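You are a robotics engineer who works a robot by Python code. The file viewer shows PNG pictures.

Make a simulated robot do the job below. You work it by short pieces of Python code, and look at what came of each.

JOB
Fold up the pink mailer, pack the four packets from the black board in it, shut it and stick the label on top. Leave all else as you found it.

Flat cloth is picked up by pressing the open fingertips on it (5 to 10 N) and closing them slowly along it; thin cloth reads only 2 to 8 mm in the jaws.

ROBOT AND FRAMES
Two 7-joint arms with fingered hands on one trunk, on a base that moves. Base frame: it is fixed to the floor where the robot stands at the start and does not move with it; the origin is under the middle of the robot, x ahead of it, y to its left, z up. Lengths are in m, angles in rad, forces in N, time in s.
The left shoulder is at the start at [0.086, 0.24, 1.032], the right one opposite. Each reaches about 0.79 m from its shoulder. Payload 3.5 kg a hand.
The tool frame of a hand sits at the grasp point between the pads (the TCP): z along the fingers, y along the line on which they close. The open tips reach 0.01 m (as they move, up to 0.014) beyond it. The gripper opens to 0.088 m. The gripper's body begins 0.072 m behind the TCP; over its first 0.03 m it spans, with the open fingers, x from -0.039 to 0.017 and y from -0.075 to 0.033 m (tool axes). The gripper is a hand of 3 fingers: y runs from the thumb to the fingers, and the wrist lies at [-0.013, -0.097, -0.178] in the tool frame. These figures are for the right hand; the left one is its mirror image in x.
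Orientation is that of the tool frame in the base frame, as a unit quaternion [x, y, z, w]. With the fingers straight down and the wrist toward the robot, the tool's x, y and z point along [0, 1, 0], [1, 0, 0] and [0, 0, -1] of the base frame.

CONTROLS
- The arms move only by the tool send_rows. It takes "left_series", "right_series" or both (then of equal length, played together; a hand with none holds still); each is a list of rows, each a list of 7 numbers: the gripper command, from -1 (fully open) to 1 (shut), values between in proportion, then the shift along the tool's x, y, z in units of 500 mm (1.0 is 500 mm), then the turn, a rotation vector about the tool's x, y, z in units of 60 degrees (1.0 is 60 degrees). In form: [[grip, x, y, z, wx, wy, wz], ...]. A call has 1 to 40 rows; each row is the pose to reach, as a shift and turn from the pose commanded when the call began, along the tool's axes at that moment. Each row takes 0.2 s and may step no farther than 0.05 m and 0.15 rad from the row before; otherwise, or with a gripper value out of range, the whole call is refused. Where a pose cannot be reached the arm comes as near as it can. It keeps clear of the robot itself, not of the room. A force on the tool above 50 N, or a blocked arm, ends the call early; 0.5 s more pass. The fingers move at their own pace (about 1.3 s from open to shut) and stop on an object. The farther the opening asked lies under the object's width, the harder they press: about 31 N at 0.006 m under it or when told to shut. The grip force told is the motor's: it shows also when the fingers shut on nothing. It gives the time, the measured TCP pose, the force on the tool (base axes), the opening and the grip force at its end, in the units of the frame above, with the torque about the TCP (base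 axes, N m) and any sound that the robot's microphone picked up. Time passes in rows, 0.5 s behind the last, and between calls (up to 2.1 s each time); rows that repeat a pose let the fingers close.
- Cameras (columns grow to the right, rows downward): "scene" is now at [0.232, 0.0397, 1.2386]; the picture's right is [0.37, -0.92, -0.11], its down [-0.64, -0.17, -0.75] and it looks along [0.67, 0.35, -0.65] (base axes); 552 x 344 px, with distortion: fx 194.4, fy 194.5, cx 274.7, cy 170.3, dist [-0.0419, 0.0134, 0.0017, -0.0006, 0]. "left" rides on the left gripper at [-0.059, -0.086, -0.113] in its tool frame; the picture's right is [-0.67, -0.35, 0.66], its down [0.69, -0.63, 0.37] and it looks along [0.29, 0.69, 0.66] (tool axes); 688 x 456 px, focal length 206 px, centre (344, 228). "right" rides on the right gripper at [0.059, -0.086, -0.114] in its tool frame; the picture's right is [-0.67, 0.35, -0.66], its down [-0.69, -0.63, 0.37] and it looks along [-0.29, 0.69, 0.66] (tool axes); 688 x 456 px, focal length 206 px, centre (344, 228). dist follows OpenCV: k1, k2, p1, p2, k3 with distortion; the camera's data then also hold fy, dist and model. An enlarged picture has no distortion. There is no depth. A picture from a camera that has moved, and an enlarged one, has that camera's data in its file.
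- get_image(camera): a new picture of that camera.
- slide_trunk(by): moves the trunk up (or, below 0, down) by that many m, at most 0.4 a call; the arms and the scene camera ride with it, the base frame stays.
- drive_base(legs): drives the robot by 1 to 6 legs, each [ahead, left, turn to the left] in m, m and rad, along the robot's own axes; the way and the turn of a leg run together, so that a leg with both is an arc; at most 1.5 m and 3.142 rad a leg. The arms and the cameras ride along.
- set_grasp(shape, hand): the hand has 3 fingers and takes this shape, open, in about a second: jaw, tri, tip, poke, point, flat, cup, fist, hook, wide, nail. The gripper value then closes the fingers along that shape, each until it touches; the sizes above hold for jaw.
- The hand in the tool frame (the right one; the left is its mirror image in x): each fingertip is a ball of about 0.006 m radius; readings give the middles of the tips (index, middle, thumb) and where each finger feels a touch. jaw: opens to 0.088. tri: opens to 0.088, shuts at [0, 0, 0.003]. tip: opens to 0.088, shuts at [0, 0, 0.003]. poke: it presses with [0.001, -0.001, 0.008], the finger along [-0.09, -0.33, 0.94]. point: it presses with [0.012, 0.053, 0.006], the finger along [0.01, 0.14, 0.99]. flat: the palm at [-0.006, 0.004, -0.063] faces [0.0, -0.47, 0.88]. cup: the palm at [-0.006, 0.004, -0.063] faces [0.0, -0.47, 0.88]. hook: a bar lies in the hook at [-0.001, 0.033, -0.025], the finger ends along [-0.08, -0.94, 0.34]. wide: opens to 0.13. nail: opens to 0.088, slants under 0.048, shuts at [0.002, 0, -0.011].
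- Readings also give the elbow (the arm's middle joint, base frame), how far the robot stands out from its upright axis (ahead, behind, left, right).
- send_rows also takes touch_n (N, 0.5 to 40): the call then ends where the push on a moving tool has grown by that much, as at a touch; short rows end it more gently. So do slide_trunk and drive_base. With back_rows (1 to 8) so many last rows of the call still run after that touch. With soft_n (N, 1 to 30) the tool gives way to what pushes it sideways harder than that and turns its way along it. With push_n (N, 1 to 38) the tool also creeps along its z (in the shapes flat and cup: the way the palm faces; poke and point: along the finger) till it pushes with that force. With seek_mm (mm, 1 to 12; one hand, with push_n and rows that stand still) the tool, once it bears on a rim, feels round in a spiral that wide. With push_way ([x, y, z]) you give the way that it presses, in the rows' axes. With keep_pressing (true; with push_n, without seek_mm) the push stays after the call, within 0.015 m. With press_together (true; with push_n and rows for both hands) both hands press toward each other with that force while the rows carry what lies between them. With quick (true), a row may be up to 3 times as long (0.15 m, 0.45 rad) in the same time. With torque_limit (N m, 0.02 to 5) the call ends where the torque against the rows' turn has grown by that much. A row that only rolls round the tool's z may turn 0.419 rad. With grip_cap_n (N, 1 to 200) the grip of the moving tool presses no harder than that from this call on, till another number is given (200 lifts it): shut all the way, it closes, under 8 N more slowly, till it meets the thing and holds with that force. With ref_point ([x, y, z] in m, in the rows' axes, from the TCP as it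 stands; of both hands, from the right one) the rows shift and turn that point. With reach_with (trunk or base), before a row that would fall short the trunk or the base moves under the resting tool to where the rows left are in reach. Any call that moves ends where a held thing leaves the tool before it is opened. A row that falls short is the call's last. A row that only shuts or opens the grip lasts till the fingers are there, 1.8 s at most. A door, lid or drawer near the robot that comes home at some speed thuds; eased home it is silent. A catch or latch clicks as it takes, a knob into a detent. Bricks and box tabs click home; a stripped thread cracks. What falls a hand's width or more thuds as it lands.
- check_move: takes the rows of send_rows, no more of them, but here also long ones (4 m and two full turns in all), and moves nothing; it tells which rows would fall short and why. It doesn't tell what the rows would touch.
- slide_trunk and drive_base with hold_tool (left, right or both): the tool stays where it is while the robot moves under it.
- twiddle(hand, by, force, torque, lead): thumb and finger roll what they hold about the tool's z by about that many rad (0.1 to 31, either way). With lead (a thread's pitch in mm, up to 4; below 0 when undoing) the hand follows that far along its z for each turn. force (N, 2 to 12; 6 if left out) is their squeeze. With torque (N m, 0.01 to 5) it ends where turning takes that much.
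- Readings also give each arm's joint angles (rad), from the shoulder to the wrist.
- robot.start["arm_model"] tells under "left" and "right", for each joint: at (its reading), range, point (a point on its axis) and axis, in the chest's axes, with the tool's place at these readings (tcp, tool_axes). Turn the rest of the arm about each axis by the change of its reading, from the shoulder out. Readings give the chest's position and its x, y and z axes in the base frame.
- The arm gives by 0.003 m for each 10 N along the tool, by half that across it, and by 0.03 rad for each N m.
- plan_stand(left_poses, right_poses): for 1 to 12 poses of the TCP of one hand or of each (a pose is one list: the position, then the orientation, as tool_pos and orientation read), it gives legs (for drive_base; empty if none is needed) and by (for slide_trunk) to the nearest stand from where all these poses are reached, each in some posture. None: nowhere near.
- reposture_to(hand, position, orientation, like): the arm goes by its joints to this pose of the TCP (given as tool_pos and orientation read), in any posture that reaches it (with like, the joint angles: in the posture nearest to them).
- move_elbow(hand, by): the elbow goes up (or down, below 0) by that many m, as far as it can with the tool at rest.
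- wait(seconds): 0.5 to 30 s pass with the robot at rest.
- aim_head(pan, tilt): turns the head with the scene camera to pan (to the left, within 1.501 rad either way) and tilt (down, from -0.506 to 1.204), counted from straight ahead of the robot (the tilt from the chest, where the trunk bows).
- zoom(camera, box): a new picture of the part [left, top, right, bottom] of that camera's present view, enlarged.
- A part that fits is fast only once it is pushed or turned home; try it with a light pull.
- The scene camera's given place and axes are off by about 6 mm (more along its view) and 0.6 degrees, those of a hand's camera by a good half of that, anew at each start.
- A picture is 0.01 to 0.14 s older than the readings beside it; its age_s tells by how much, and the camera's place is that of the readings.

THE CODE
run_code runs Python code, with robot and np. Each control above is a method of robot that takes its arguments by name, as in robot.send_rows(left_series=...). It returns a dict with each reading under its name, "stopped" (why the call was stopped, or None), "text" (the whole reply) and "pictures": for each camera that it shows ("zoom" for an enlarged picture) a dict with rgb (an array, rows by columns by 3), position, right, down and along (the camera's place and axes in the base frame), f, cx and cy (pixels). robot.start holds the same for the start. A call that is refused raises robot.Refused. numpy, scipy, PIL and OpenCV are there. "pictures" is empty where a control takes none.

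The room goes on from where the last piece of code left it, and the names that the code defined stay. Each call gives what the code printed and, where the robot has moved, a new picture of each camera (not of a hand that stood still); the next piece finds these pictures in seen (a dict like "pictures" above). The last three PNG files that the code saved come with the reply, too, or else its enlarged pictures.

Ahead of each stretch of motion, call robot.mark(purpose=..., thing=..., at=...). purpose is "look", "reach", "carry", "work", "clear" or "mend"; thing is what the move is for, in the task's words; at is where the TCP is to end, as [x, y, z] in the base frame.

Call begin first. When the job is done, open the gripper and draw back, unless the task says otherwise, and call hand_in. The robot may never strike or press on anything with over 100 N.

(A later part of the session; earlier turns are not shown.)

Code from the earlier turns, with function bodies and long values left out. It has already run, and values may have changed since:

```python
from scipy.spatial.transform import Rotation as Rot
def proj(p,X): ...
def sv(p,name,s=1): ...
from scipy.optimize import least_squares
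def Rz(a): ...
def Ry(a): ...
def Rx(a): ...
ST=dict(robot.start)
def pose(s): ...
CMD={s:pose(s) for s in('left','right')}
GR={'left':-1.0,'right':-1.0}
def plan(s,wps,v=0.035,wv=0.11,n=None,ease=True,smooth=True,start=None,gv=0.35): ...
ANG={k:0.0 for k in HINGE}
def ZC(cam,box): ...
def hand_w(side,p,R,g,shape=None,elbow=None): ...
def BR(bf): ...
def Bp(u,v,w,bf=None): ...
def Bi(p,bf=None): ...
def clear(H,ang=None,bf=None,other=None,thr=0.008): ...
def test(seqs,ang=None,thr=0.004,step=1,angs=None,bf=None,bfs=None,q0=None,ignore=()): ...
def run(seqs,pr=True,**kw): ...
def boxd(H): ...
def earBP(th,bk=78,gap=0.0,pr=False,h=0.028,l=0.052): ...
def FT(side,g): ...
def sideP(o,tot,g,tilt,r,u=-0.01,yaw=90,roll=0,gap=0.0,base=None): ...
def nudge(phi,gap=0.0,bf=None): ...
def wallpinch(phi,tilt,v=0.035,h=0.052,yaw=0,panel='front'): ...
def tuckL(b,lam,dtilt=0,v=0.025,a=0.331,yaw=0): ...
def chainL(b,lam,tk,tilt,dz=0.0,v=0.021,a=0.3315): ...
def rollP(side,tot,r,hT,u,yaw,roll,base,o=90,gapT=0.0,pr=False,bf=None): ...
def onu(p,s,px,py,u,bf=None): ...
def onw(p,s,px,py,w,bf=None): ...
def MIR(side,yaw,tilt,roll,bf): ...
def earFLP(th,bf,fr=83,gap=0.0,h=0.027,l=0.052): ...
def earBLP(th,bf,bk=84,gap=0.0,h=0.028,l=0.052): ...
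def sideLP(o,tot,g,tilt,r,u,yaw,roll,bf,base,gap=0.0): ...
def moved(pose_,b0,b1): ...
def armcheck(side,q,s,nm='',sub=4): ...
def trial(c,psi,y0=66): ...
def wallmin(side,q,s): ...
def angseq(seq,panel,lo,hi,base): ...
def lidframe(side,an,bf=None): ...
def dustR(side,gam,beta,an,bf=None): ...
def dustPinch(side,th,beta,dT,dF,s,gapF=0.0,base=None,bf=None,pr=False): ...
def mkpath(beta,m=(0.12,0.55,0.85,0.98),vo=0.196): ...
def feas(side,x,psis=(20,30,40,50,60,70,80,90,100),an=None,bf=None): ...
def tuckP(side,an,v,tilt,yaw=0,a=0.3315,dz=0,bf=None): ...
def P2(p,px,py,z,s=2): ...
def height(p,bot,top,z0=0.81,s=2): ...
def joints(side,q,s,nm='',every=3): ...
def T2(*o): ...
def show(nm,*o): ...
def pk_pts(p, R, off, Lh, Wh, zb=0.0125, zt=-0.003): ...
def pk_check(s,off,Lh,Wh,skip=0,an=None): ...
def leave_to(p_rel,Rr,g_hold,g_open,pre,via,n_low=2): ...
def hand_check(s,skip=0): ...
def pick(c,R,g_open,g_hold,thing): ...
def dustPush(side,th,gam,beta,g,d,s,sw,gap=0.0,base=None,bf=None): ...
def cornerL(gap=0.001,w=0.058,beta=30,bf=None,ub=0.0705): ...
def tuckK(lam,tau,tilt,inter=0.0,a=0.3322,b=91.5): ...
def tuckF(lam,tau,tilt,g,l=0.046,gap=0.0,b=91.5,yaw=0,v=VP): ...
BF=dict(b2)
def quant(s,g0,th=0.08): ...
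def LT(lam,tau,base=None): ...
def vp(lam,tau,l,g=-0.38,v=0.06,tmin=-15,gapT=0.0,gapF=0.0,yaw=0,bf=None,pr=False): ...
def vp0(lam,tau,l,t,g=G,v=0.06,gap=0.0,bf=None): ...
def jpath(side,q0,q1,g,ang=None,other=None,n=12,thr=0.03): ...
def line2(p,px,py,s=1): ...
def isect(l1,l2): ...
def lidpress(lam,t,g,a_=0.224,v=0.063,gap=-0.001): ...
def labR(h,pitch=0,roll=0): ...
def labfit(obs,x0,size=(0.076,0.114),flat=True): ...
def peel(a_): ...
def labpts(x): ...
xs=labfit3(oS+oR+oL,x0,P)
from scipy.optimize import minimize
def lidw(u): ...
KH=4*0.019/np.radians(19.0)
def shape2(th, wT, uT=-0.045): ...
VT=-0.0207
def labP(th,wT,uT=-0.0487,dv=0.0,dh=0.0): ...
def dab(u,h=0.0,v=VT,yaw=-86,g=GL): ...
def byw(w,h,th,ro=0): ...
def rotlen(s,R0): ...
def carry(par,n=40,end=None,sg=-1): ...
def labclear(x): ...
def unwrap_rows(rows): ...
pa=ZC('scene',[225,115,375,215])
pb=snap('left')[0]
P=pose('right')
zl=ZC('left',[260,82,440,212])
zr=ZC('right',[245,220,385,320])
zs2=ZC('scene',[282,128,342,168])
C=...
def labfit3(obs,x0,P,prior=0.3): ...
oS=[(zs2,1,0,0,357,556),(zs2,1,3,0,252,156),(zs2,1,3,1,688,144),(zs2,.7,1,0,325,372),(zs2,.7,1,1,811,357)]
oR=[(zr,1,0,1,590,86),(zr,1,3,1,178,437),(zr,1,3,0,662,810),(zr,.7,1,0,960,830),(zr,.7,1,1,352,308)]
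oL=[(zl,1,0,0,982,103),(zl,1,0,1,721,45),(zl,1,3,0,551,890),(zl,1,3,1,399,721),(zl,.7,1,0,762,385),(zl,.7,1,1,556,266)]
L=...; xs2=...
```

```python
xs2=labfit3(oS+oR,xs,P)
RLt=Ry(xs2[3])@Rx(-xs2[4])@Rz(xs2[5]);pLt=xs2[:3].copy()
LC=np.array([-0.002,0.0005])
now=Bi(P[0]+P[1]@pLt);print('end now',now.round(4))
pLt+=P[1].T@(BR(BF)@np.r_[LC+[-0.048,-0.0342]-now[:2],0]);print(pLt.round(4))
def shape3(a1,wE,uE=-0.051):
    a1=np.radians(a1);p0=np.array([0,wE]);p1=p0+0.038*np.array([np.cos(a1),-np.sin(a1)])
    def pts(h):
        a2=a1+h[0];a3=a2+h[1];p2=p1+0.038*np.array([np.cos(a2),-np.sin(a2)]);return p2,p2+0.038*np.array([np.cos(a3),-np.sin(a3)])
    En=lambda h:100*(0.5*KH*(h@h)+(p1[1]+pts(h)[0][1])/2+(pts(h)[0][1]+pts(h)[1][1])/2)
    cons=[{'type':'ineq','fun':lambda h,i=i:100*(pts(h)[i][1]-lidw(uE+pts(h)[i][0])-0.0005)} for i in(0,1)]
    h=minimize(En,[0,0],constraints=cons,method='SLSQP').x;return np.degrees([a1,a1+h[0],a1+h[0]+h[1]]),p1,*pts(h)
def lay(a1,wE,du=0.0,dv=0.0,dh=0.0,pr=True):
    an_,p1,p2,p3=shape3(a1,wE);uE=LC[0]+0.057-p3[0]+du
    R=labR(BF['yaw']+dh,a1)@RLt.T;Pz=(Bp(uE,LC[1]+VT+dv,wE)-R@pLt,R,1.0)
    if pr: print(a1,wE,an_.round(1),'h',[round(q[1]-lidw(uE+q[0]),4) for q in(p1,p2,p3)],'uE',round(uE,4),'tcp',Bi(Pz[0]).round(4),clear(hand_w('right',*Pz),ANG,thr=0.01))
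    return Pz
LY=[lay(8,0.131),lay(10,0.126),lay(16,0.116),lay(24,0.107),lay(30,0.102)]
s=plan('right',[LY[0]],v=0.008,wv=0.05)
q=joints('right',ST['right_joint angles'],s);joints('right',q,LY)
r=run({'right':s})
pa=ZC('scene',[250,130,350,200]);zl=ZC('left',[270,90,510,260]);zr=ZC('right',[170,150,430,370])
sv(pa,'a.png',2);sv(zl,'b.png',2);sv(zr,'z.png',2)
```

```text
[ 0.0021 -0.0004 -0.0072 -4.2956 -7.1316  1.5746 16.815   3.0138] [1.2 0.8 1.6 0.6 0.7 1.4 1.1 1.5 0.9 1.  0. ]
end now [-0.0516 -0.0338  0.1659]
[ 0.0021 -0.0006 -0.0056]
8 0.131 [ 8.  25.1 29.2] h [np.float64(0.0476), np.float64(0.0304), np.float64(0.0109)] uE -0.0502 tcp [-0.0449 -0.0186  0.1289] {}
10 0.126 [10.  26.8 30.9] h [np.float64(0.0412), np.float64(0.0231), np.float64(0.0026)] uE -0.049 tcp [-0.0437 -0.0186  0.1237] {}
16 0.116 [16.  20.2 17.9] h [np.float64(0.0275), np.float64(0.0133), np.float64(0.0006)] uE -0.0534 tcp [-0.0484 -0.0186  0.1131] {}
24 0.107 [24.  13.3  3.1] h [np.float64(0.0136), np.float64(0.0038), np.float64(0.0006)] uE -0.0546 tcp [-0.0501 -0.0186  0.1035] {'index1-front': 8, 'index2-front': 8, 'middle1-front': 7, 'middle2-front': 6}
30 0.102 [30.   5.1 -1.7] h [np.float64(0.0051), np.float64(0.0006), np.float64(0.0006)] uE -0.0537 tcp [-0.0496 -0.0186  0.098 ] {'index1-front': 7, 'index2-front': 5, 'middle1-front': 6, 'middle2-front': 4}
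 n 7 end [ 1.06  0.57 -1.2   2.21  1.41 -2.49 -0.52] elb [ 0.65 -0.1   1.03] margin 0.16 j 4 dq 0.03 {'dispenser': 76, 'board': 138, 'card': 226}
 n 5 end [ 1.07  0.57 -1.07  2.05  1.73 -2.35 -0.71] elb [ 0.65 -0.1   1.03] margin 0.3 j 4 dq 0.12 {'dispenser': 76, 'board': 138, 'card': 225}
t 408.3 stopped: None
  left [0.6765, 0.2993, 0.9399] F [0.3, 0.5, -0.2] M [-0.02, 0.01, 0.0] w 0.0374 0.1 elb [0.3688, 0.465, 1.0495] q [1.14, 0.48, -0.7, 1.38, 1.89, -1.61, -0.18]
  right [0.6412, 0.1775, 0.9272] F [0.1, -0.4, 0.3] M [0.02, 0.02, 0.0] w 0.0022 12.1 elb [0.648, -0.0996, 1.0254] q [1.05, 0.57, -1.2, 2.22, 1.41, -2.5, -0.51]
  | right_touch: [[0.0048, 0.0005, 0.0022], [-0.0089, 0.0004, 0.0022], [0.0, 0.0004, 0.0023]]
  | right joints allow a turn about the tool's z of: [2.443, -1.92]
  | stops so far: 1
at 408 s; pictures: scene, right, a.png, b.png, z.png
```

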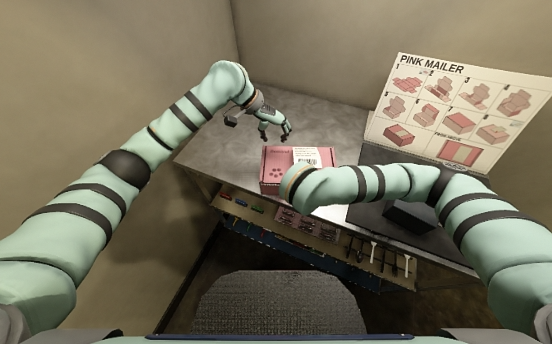

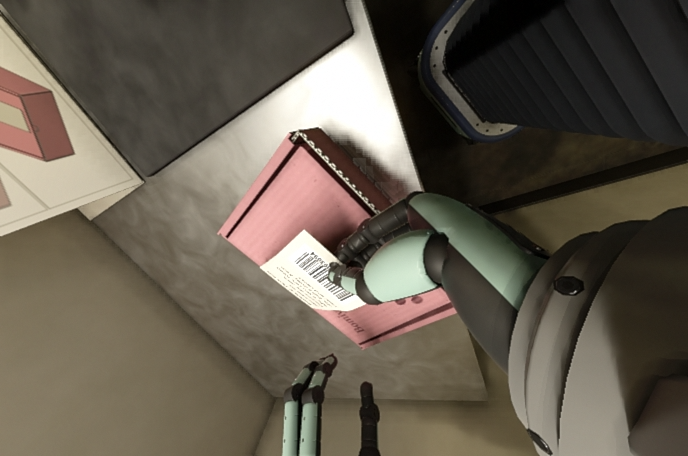

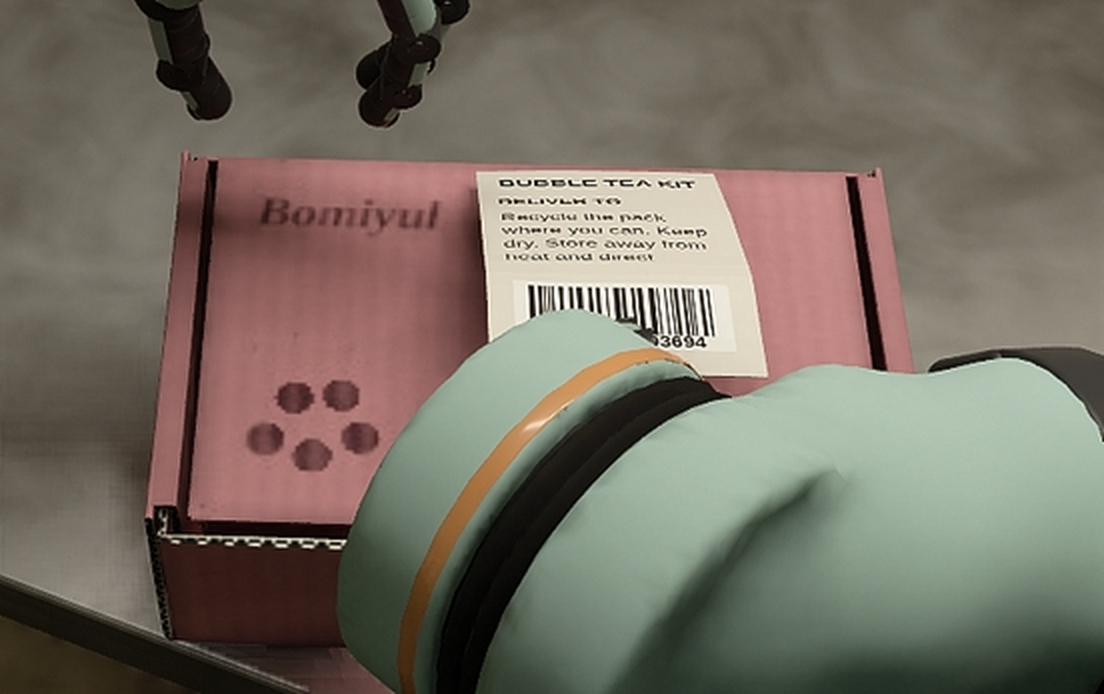

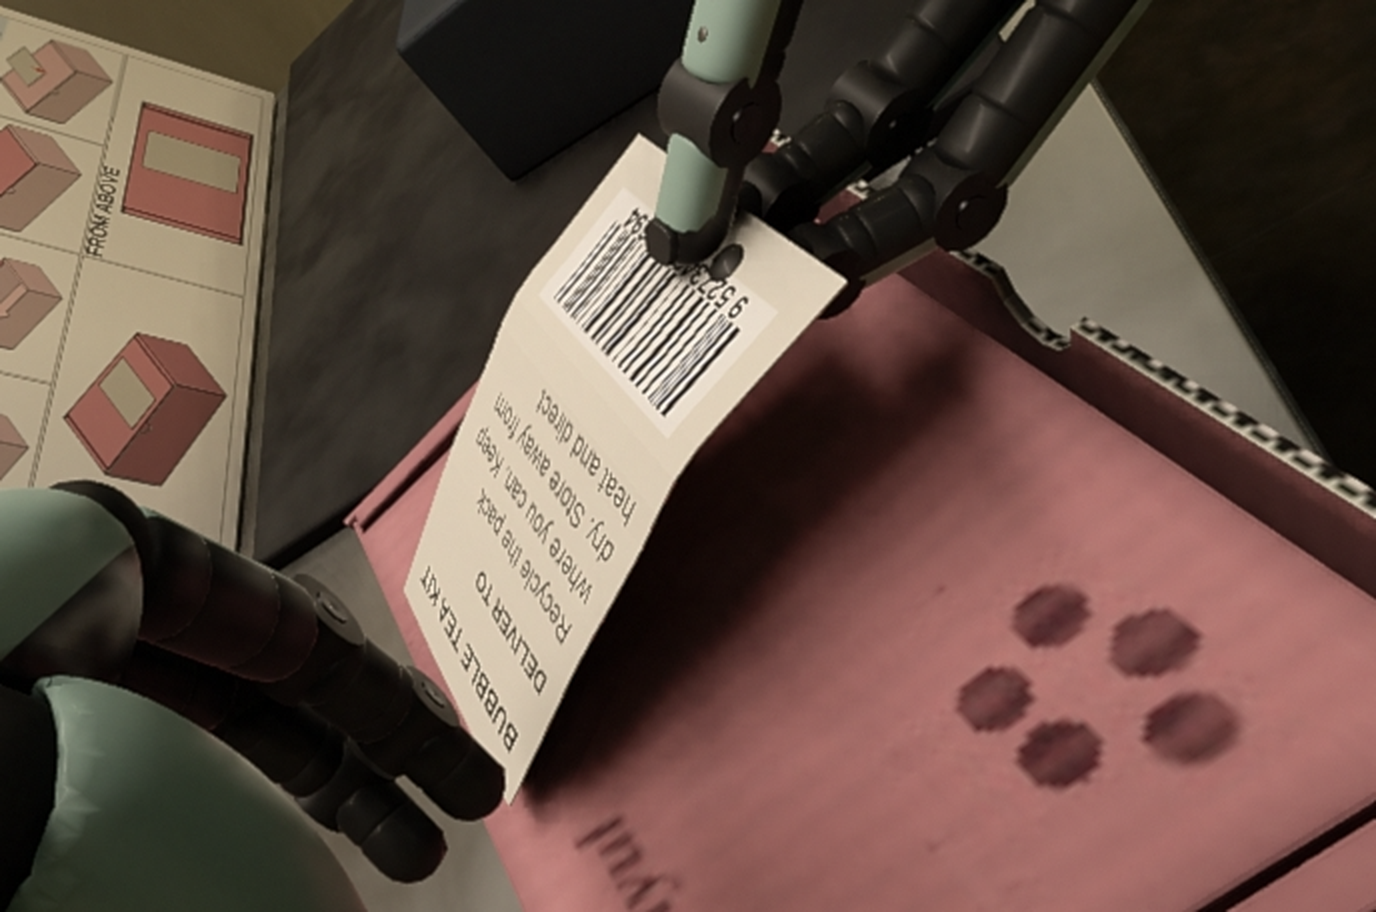

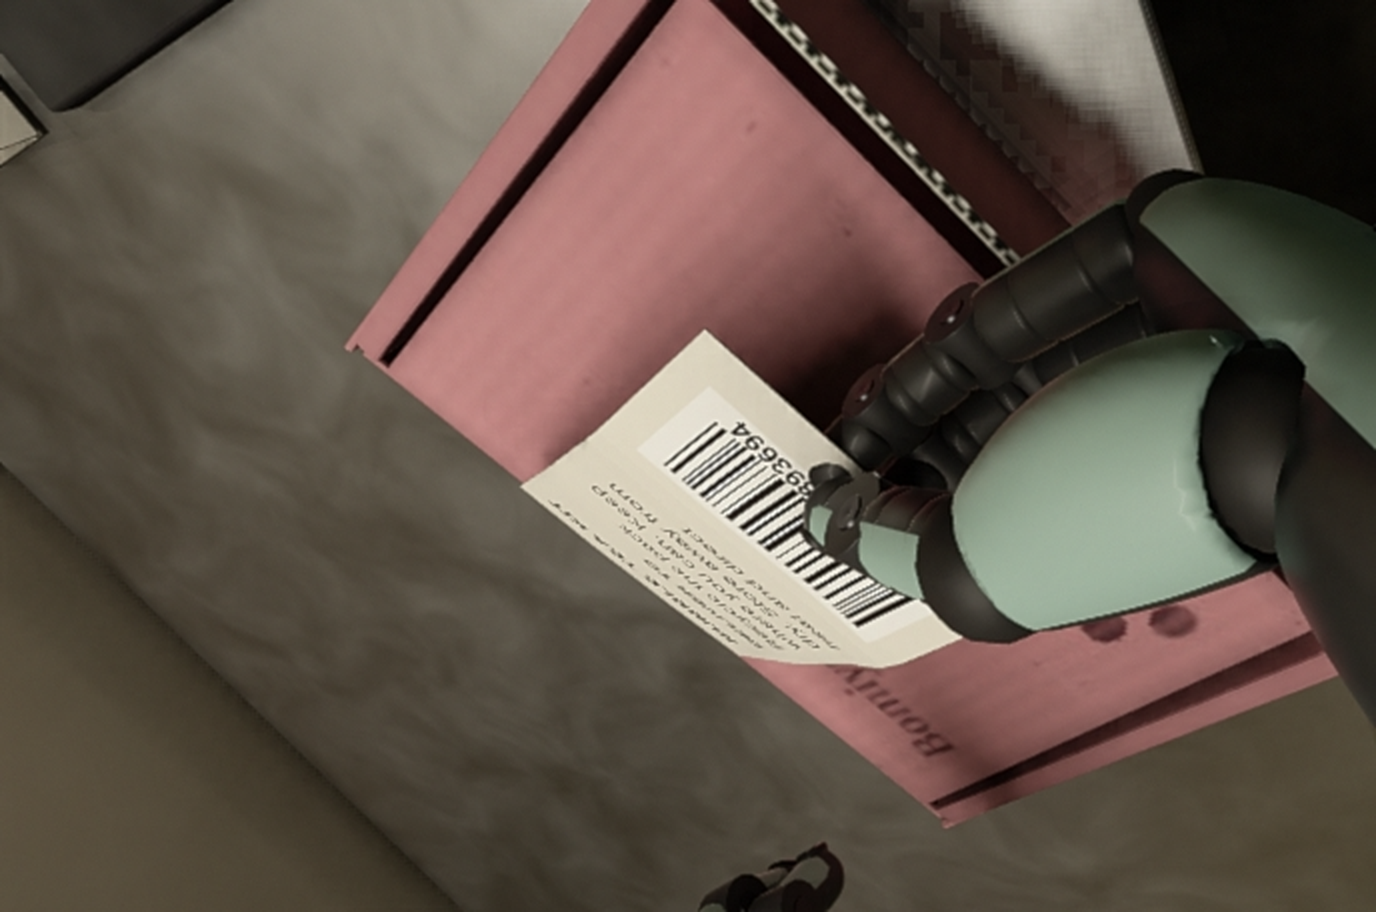

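```python
fl=show('far L',(pa,477,172),(zl,511,804),(zr,737,656));fr=show('far R',(pa,714,174),(zl,404,587),(zr,521,485));nr=show('near R',(pa,767,376),(zl,638,134),(zr,704,330))
br=show('lid BR',(pa,846,176),(zl,358,529),(zr,388,365));bl=show('lid BL',(pa,217,160),(zr,936,808))
for k,v in dict(fl=fl,fr=fr,nr=nr,br=br,bl=bl).items(): print(k,Bi(v).round(4))
P=pose('right');print(Bi(P[0]).round(4),Bi(CMD['right'][0]).round(4),np.degrees(BR(BF).T@Rot.from_matrix(P[1]@CMD['right'][1].T).as_rotvec()).round(2))
oS=[(pa,1,3,0,477,172),(pa,1,3,1,714,174),(pa,1,0,1,767,376),(pa,.7,1,1,752,272),(pa,.7,1,0,485,266)]
oR=[(zr,1,0,1,704,330),(zr,1,3,1,521,485),(zr,1,3,0,737,656),(zr,.7,1,0,880,668)]
oL=[(zl,1,0,0,847,280),(zl,1,0,1,638,134),(zl,1,3,0,511,804),(zl,1,3,1,404,587),(zl,.7,1,0,683,470),(zl,.7,1,1,516,296)]
for o in(oS,oR,oL,oS+oR+oL):
    x_=labfit3(o,xs2,P);L=Bi(labpts(x_)@P[1].T+P[0]);print('    ',L[0].mean(0).round(4),L[3].mean(0).round(4),'heading',np.degrees(np.arctan2(*(L[3].mean(0)-L[0].mean(0))[[1,0]])).round(2), 'edge',np.degrees(np.arctan2((L[3,1]-L[3,0])[0],-(L[3,1]-L[3,0])[1])).round(2),'dz R-L',(L[3,1]-L[3,0])[2].round(4))
```

```text
far L [0.7125 0.2545 0.8911] [0.0008, 0.0005, 0.0011]
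far R [0.746  0.1868 0.8919] [0.0011, 0.0008, 0.0018]
near R [0.652  0.1411 0.9293] [0.0007, 0.0011, 0.0017]
lid BR [0.7738 0.1496 0.8827] [0.0007, 0.0018, 0.0025]
lid BL [0.6807 0.3326 0.8856] [0.0017, 0.0017]
fl [0.054  0.0188 0.0911]
fr [ 0.0547 -0.0568  0.0919]
nr [-0.0498 -0.0569  0.1293]
br [ 0.0635 -0.1023  0.0827]
bl [0.0594 0.103  0.0856]
[-0.0437 -0.0194  0.1272] [-0.0449 -0.0186  0.1289] [-0.23 -0.05  0.17]
[  0.0004   0.0002  -0.0055  -4.0873 -11.9157   0.7733  23.3949   2.9983] [0.2 0.2 0.1 0.2 0.3 0. ]
     [-0.0491 -0.0195  0.1284] [ 0.0559 -0.0199  0.0906] heading -0.25 edge 0.14 dz R-L 0.0014
[-0.0011  0.0014 -0.0068 -4.2394 -9.2683  1.5699 19.5431  2.9925] [0.1 0.1 0.1 0.1 0. ]
     [-0.0506 -0.0179  0.1276] [ 0.055  -0.0177  0.0894] heading 0.08 edge 0.17 dz R-L 0.0003
[ 0.0045  0.0016 -0.0058 -5.0577 -7.9056  1.2784 17.2801  2.995 ] [0.6 0.3 0.8 0.6 0.8 0.1 0. ]
     [-0.05   -0.0236  0.1274] [ 0.0559 -0.022   0.0893] heading 0.84 edge 0.96 dz R-L 0.0004
[ 0.0005 -0.0007 -0.0069 -4.4189 -9.5291  1.5933 20.4685  3.2698] [1.1 1.4 0.4 0.8 0.8 2.3 1.9 1.3 1.6 1.7 1.3 0.7 1.3 1.2 0.8 0.1]
     [-0.0501 -0.0194  0.1297] [ 0.055  -0.0189  0.0907] heading 0.28 edge 0.35 dz R-L 0.0002
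at 408 s; pictures: none, as the robot has not moved
```

```python
LY=[lay(10,0.1265,du=-0.0018,dh=-0.3),lay(16,0.1175,du=-0.0015,dh=-0.3),lay(24,0.1085,du=-0.0012,dh=-0.3),lay(29,0.104,du=-0.0012,dh=-0.3)]
s=plan('right',LY,v=0.004,wv=0.035,ease=False)
sl_=plan('left',[dab(0.038,0.045,v=0.02),dab(0.037,0.022,v=-0.0195)],n=len(s));sl_=[(p,R,GR['left']) for p,R,g in sl_]
Q=test({'right':s,'left':sl_},ang=ANG,thr=0.02)
print(GR['left'],len(s))
r=run({'right':s,'left':sl_},touch_n=3)
pa=ZC('scene',[250,130,350,200]);zl=ZC('left',[270,90,510,300]);zr=ZC('right',[170,150,430,370])
sv(pa,'a.png',2);sv(zl,'b.png',2);sv(zr,'z.png',2)
```

```text
10 0.1265 [10.  26.8 30.9] h [np.float64(0.0418), np.float64(0.0236), np.float64(0.0032)] uE -0.0508 tcp [-0.0455 -0.0186  0.1242] {}
16 0.1175 [16.  21.2 19.3] h [np.float64(0.029), np.float64(0.0142), np.float64(0.0006)] uE -0.0543 tcp [-0.0493 -0.0186  0.1146] {}
24 0.1085 [24.  14.2  4.5] h [np.float64(0.0152), np.float64(0.0047), np.float64(0.0006)] uE -0.0556 tcp [-0.0511 -0.0186  0.105 ] {'index2-front': 10, 'middle1-front': 9, 'middle2-front': 8}
29 0.104 [29.   9.  -1.7] h [np.float64(0.0077), np.float64(0.0006), np.float64(0.0006)] uE -0.0549 tcp [-0.0507 -0.0186  0.1001] {'index1-front': 8, 'index2-front': 7, 'middle1-front': 8, 'middle2-front': 6}
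near: {'r:middle1-front': (8, 9), 'r:middle2-front': (6, 9), 'r:index1-front': (8, 10), 'r:index2-front': (7, 10), 'r:middle2-lid': (12, 10), 'r:middle2-tuck': (12, 10), 'r:index2-lid': (14, 10), 'r:index2-tuck': (14, 10), 'r:middle1-lid': (19, 10), 'r:middle1-tuck': (19, 10), 'r:index1-lid': (20, 10), 'r:index1-tuck': (20, 10)}
  right n 11 end q [ 1.07  0.57 -1.07  2.08  1.74 -2.39 -0.66] elbow [ 0.65 -0.1   1.03] limit margin 0.3 j 4 max dq 0.03 elb zmin 1.03
  left n 11 end q [ 1.2   0.24 -0.77  1.19  1.72 -1.49 -0.19] elbow [0.41 0.4  1.05] limit margin 0.64 j 2 max dq 0.03 elb zmin 1.05
0.15 11
t 413.0 stopped: None
  left [0.7173, 0.2133, 0.9115] F [-0.1, 0.0, 0.0] M [0.0, -0.01, -0.02] w 0.0374 0.1 elb [0.4118, 0.4018, 1.0511] q [1.21, 0.24, -0.78, 1.19, 1.72, -1.48, -0.2]
  right [0.6345, 0.1745, 0.8988] F [0.7, 0.7, -0.1] M [0.01, 0.02, -0.03] w 0.0016 11.8 elb [0.6528, -0.0949, 1.0336] q [1.07, 0.58, -1.08, 2.08, 1.73, -2.38, -0.66]
  | right_touch: [[0.0049, 0.0013, 0.0018], [-0.0091, 0.0007, 0.0024], [0.0004, 0.0004, 0.0021]]
  | left joints allow a turn about the tool's z of: [0.698, -1.222]
  | right joints allow a turn about the tool's z of: [2.443, -3.665]
  | stops so far: 1
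at 413 s; pictures: scene, right, left, a.png, b.png, z.png
```

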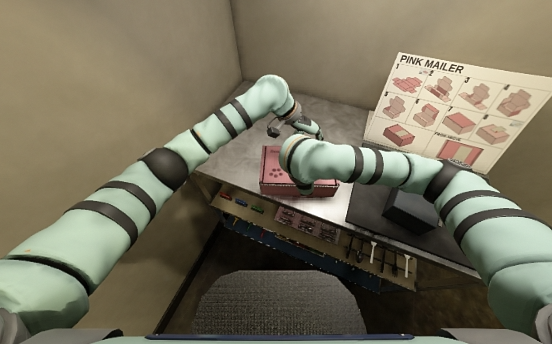

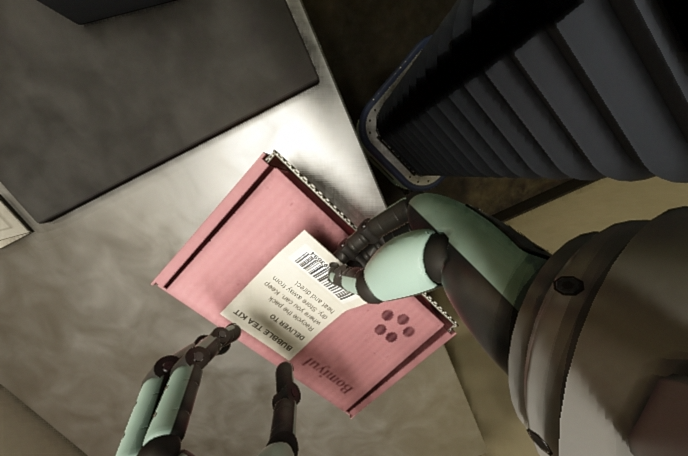

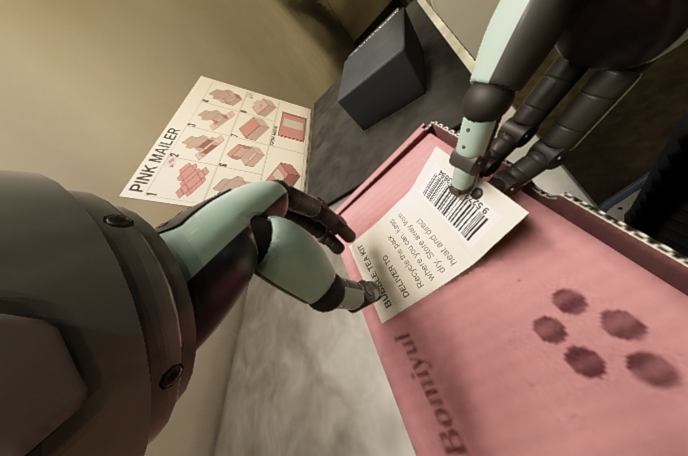

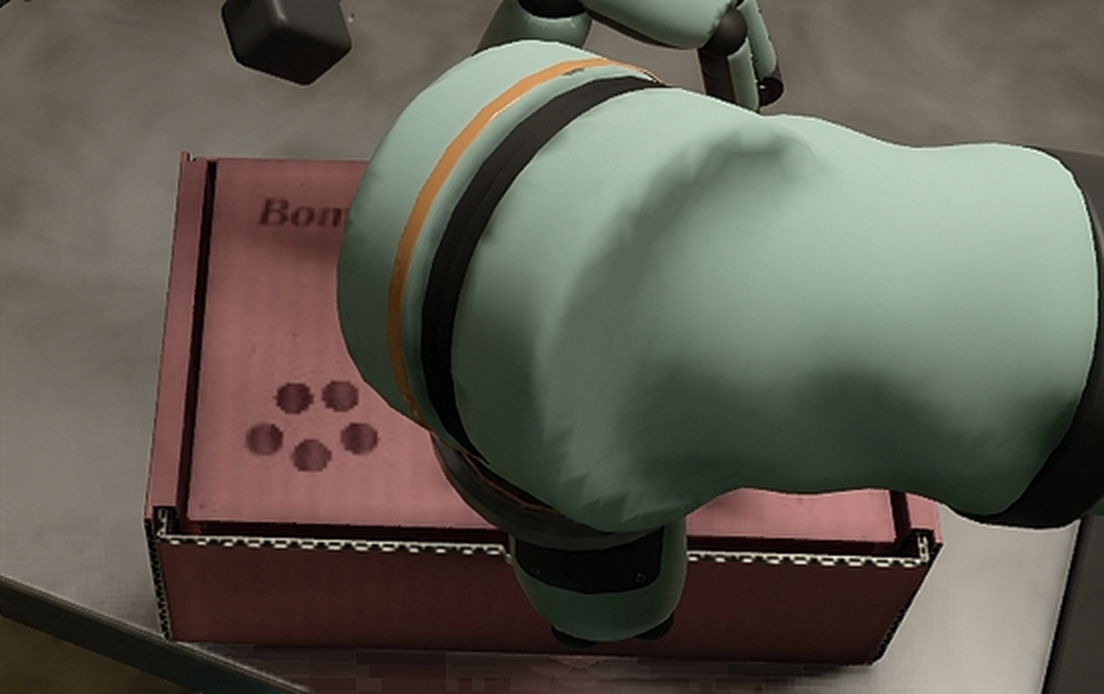

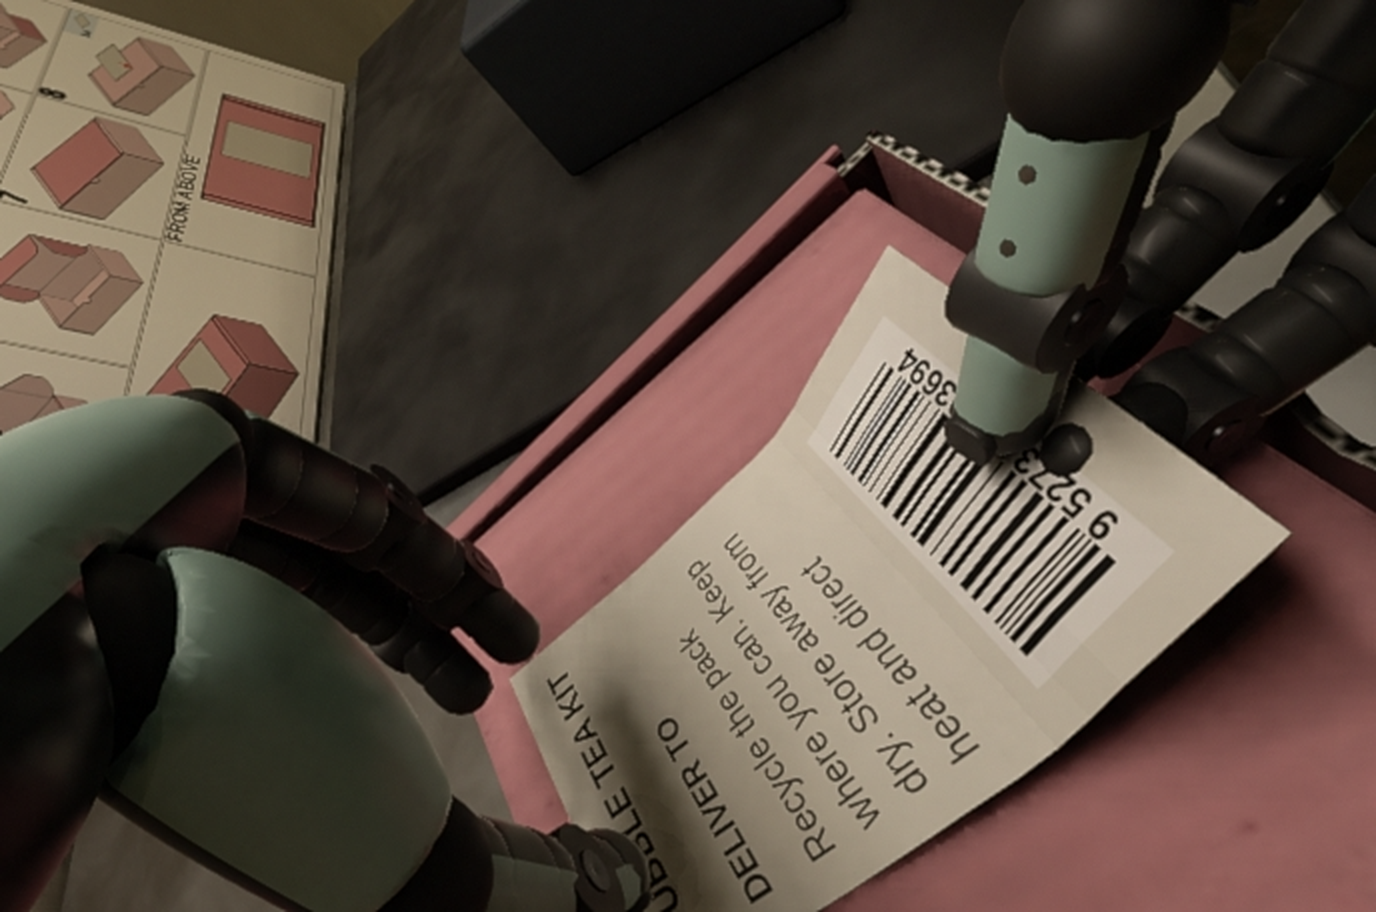

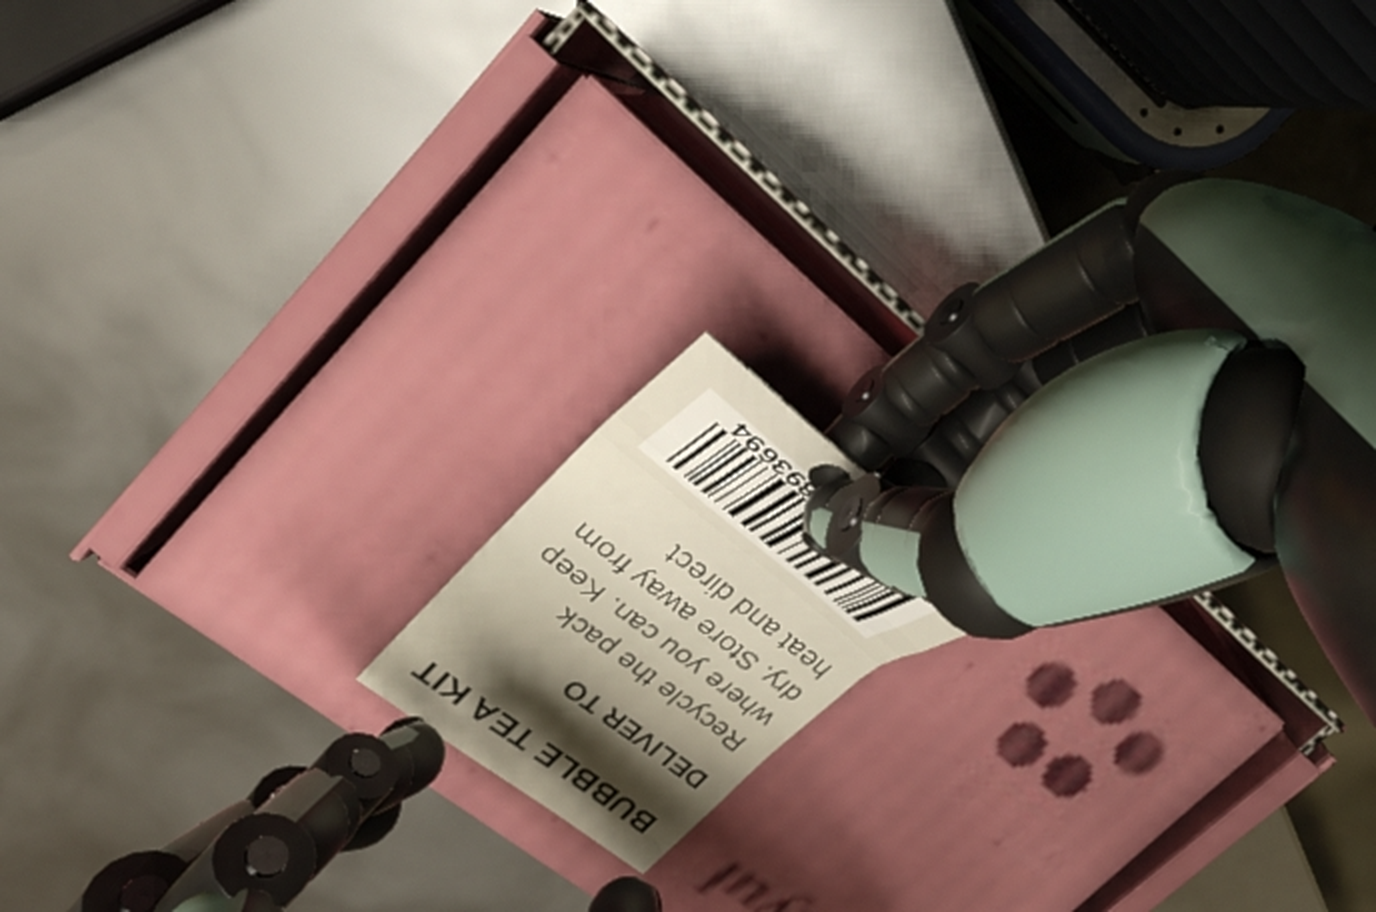

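```python
pts={'fr':((357,680),.881),'fl':((646,873),.881),'lidBR':((135,577),.8807),'lidFR':((591,76),.8767),'lidFL':((1282,720),.8767)}
o={k:Bi(P2(zr,*q,z_)) for k,(q,z_) in pts.items()}
for k,v in o.items(): print(k,v.round(4))
m_back=o['lidBR'][0]-o['fr'][0];vc=(o['fr'][1]+o['fl'][1])/2-(o['lidFR'][1]+o['lidFL'][1])/2
print('back margin',m_back,'front margin',o['fr'][0]-0.114-o['lidFR'][0],'v',vc,'skew',np.degrees((o['fr'][0]-o['fl'][0])/0.076),np.degrees((o['lidFR'][0]-o['lidFL'][0])/0.203))
assert 0.005<m_back<0.015 and abs(vc-VT)<0.005
s=[(p,R,GR['left']) for p,R,g in plan('left',[dab(0.037,0.004,v=-0.0195),dab(0.037,-0.007,v=-0.0195)],v=0.0035,ease=False)]
robot.mark(purpose='work',thing='label (press it onto the lid)',at=[float(x) for x in dab(0.037,0,v=-0.0195)[0]])
r=run({'left':s},touch_n=6)
print(Bi(pose('left')[0]).round(4));print([l for l in r['text'].split('\n') if 'left_fingertips' in l])
zl=ZC('left',[270,90,540,330]);zr=ZC('right',[170,170,430,390])
sv(zl,'b.png',2);sv(zr,'z.png',2)
```

```text
fr [ 0.0537 -0.0575  0.081 ]
fl [0.0523 0.0184 0.081 ]
lidBR [ 0.0633 -0.1025  0.0807]
lidFR [-0.0705 -0.1013  0.0767]
lidFL [-0.0707  0.1007  0.0767]
back margin 0.009557452908783175 front margin 0.010253144738724983 v -0.019249529232682416 skew 1.0732623473315897 0.031983217527187933
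t 415.3 stopped: stopped in row 9 (left hand): the force on the tool changed by as much as was asked; the commanded pose now lies on the row's line, as far along as the tool got
  left [0.7153, 0.2134, 0.8896] F [-0.5, -0.1, 0.6] M [-0.02, 0.01, 0.0] w 0.0383 0.0 elb [0.4057, 0.399, 1.0398] q [1.18, 0.22, -0.78, 1.17, 1.69, -1.44, -0.24]
  right [0.6345, 0.1742, 0.8988] F [0.3, 0.0, 1.2] M [-0.02, 0.04, -0.01] w 0.0008 11.5 elb [0.6502, -0.0967, 1.037] q [1.07, 0.58, -1.08, 2.08, 1.73, -2.38, -0.66]
  | left_touch: [-, [0.013, 0.023, 0.0094], -]
  | right_touch: [[0.0046, -0.0001, 0.0017], [-0.0082, -0.0003, 0.0021], [0.0003, 0.0008, 0.0015]]
  | left joints allow a turn about the tool's z of: [0.698, -1.047]
  | stops so far: 1
  | stopped in row 9 (left hand): the force on the tool changed by as much as was asked; the commanded pose now lies on the row's line, as far along as the tool got
[ 0.0386 -0.0194  0.0896]
['left_fingertips: [[-0.0046, 0.0238, 0.0028], [0.0096, 0.0249, 0.0024], [-0.0001, -0.026, 0.0024]]']
at 415 s; pictures: scene, left, b.png, z.png
```

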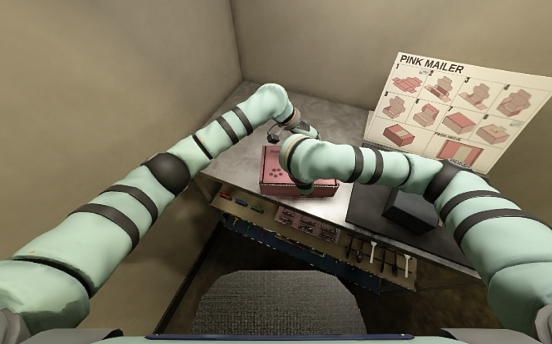

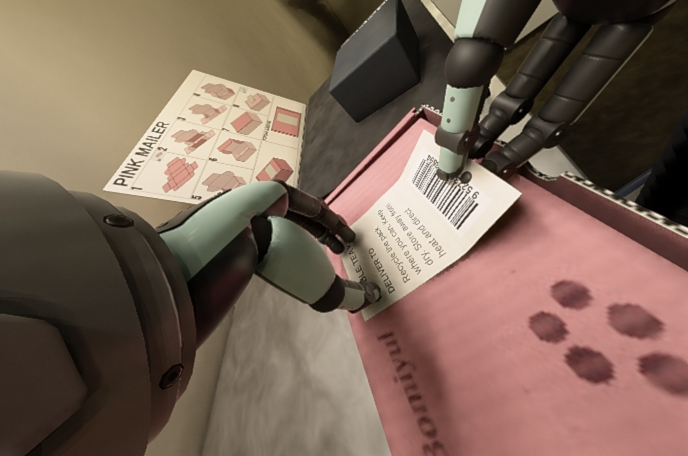

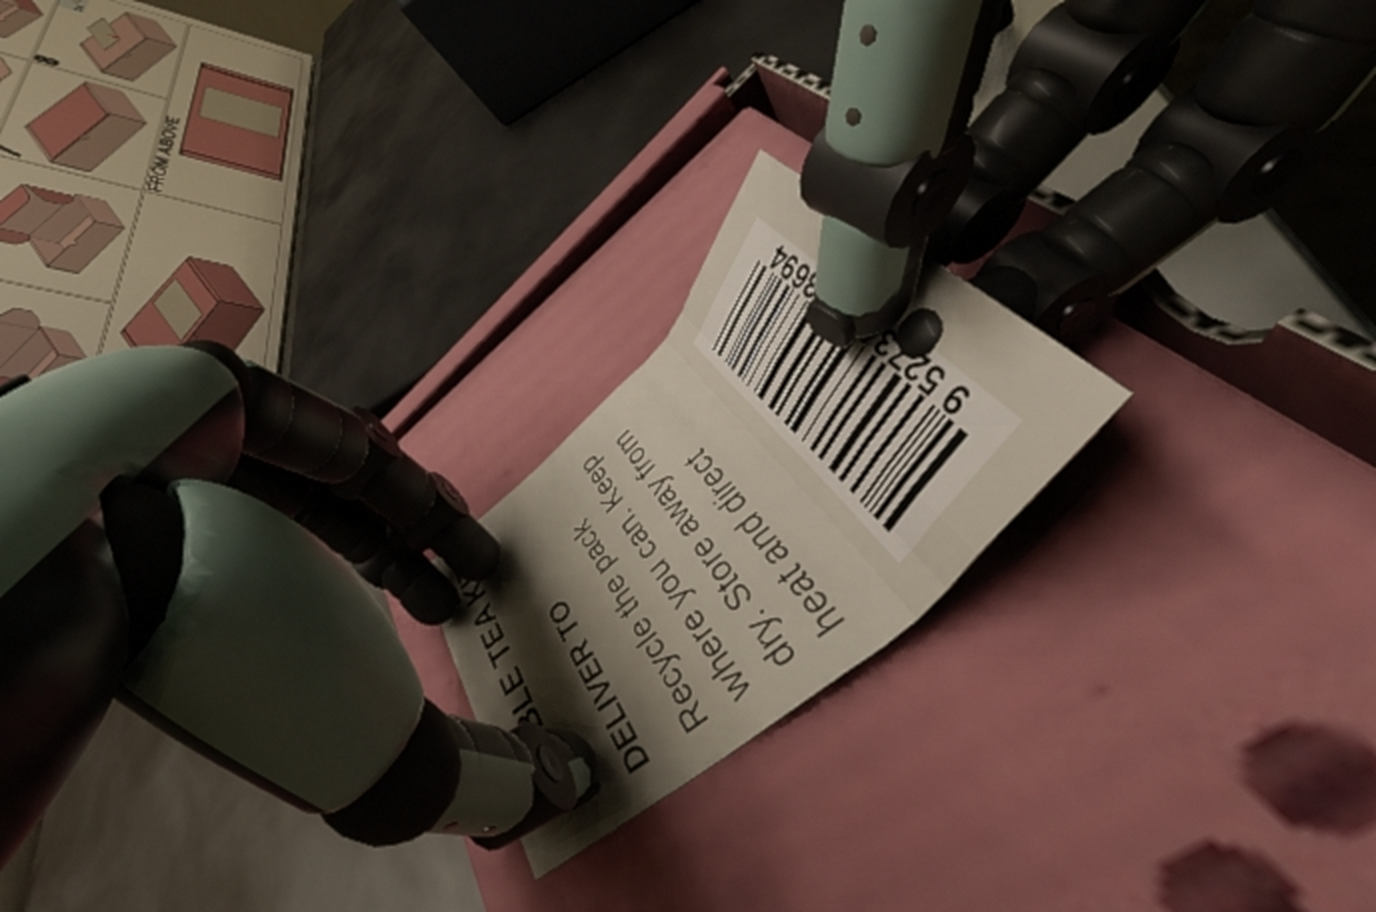

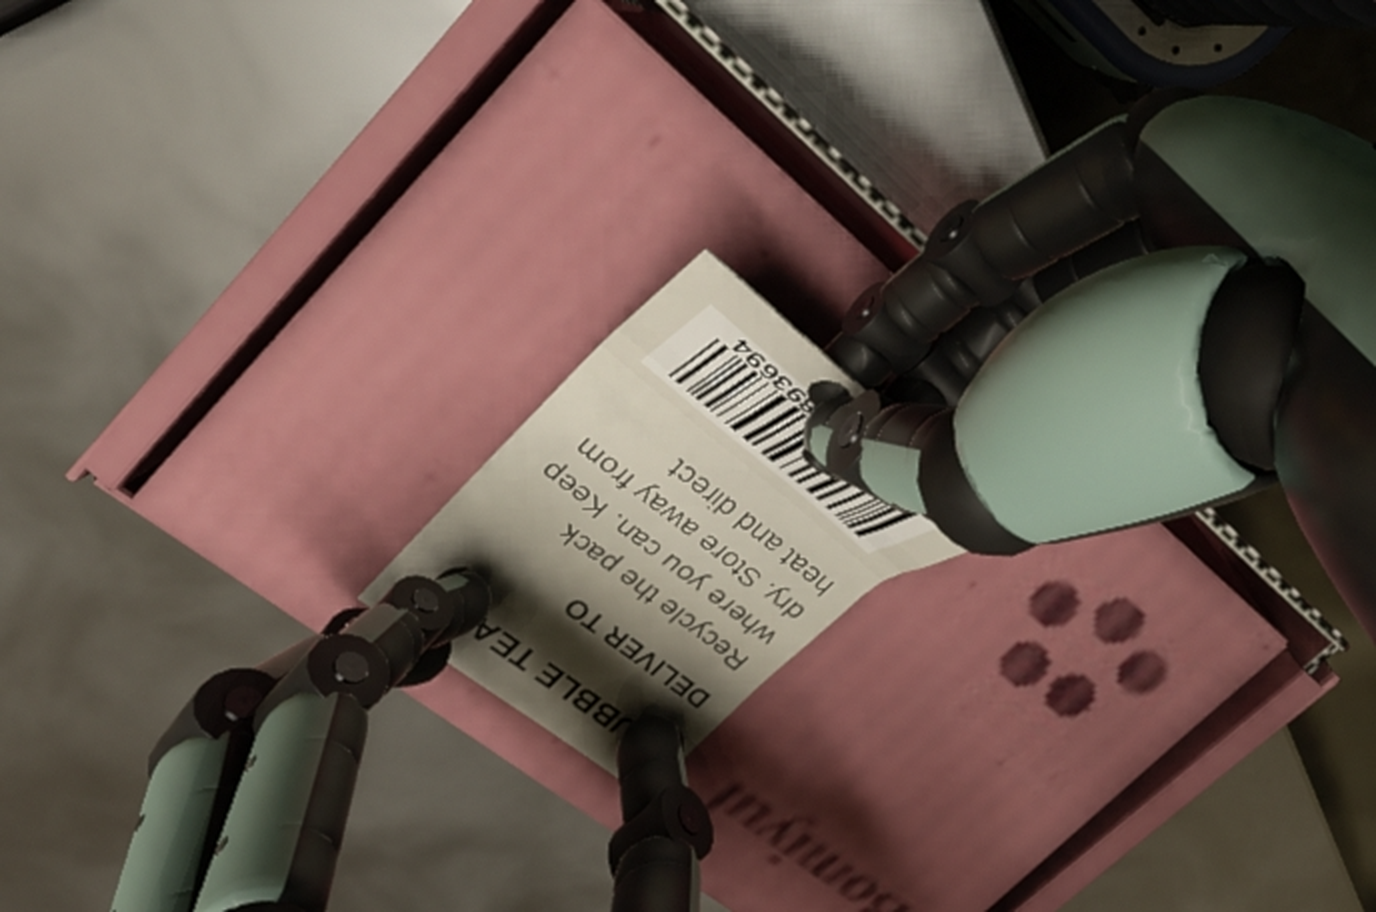

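```python
p,R=CMD['left']
r=run({'left':[(p,R,GR['left'])]*5},push_n=8,keep_pressing=True)
print(Bi(pose('left')[0]).round(4));print(r['text'][-600:])
zl=ZC('left',[270,90,540,330]);sv(zl,'b.png',2)
# plan the right hand's release
p,R=CMD['right'];du=BR(BF)[:,0]
rel=[(p+[0,0,0.001],R,0.8),(p-du*0.006+[0,0,0.003],R,0.7),(p-du*0.018+[0,0,0.006],R,0.65),(p-du*0.04+[0,0,0.02],R,0.6),(p-du*0.06+BR(BF)@[0,-0.03,0.05],R,0.4)]
for x in rel: print(clear(hand_w('right',*x),ANG,thr=0.012))
joints('right',ST['right_joint angles'],rel)
```

```text
t 416.8 stopped: None
  left [0.7165, 0.2124, 0.8895] F [0.4, 0.2, 10.1] M [-0.04, -0.08, 0.01] w 0.0363 0.0 elb [0.4066, 0.4025, 1.0374] q [1.17, 0.22, -0.78, 1.16, 1.69, -1.44, -0.26]
  right [0.6342, 0.174, 0.899] F [0.9, -0.2, 0.9] M [0.01, 0.02, 0.0] w 0.0008 11.9 elb [0.6536, -0.1008, 1.0335] q [1.07, 0.58, -1.08, 2.08, 1.73, -2.38, -0.67]
  | left_mean force: [0.18, 0.18, 7.33]
  | left_still pressing with: 8
  | left_touch: [-, [0.0116, 0.023, 0.0107], [-0.0029, -0.0295, 0.0103]]
  | right_mean force: [0.43, -0.14, 0.01]
  | right_touch: [[0.005, 0.0009, 0.0019], [-0.0095, -0.0001, 0.003], [-0.0003, 0.0003, 0.0018]]
  | left joints allow a turn about the tool's z of: [0.698, -1.047]
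  | stops so far: 1
[ 0.0393 -0.0209  0.0895]
.0008, -0.0041, 0.0015]]
right_touch: [[0.005, 0.0009, 0.0019], [-0.0095, -0.0001, 0.003], [-0.0003, 0.0003, 0.0018]]
right_joint angles: [1.066, 0.576, -1.077, 2.079, 1.726, -2.381, -0.668]
right_elbow: [0.6536, -0.1008, 1.0335]
left joints allow a turn about the tool's z of: [0.698, -1.047]
trunk travel left (down, up): [-0.245, 0.209]
robot x, y, heading: [0.2164, 0.0451, 0.487]
stands out: [0.581, 0.25, 0.307, 0.392]
chest position: [0.2249, 0.0477, 1.17]
chest axes: [[0.8748, 0.4696, -0.1191], [-0.4729, 0.8811, 0.0003], [0.1051, 0.0561, 0.9929]]
head pan, tilt: [0.0, 0.85]
stops so far: 1
{'index1-front': 8, 'index2-front': 5, 'middle1-front': 8, 'middle2-front': 3, 'index2-lid': 11, 'middle2-lid': 10, 'index2-tuck': 12, 'middle2-tuck': 10}
{'index2-front': 5, 'middle2-front': 4, 'middle2-lid': 11, 'middle2-tuck': 11}
{'index2-front': 8, 'middle2-front': 6}
{}
{}
 n 5 end [ 1.24  0.73 -1.16  2.37  1.99 -2.4  -0.37] elb [ 0.68 -0.11  1.1 ] margin 0.14 j 4 dq 0.16 {'dispenser': 82, 'board': 133, 'card': 204}
at 417 s; pictures: scene, b.png
```

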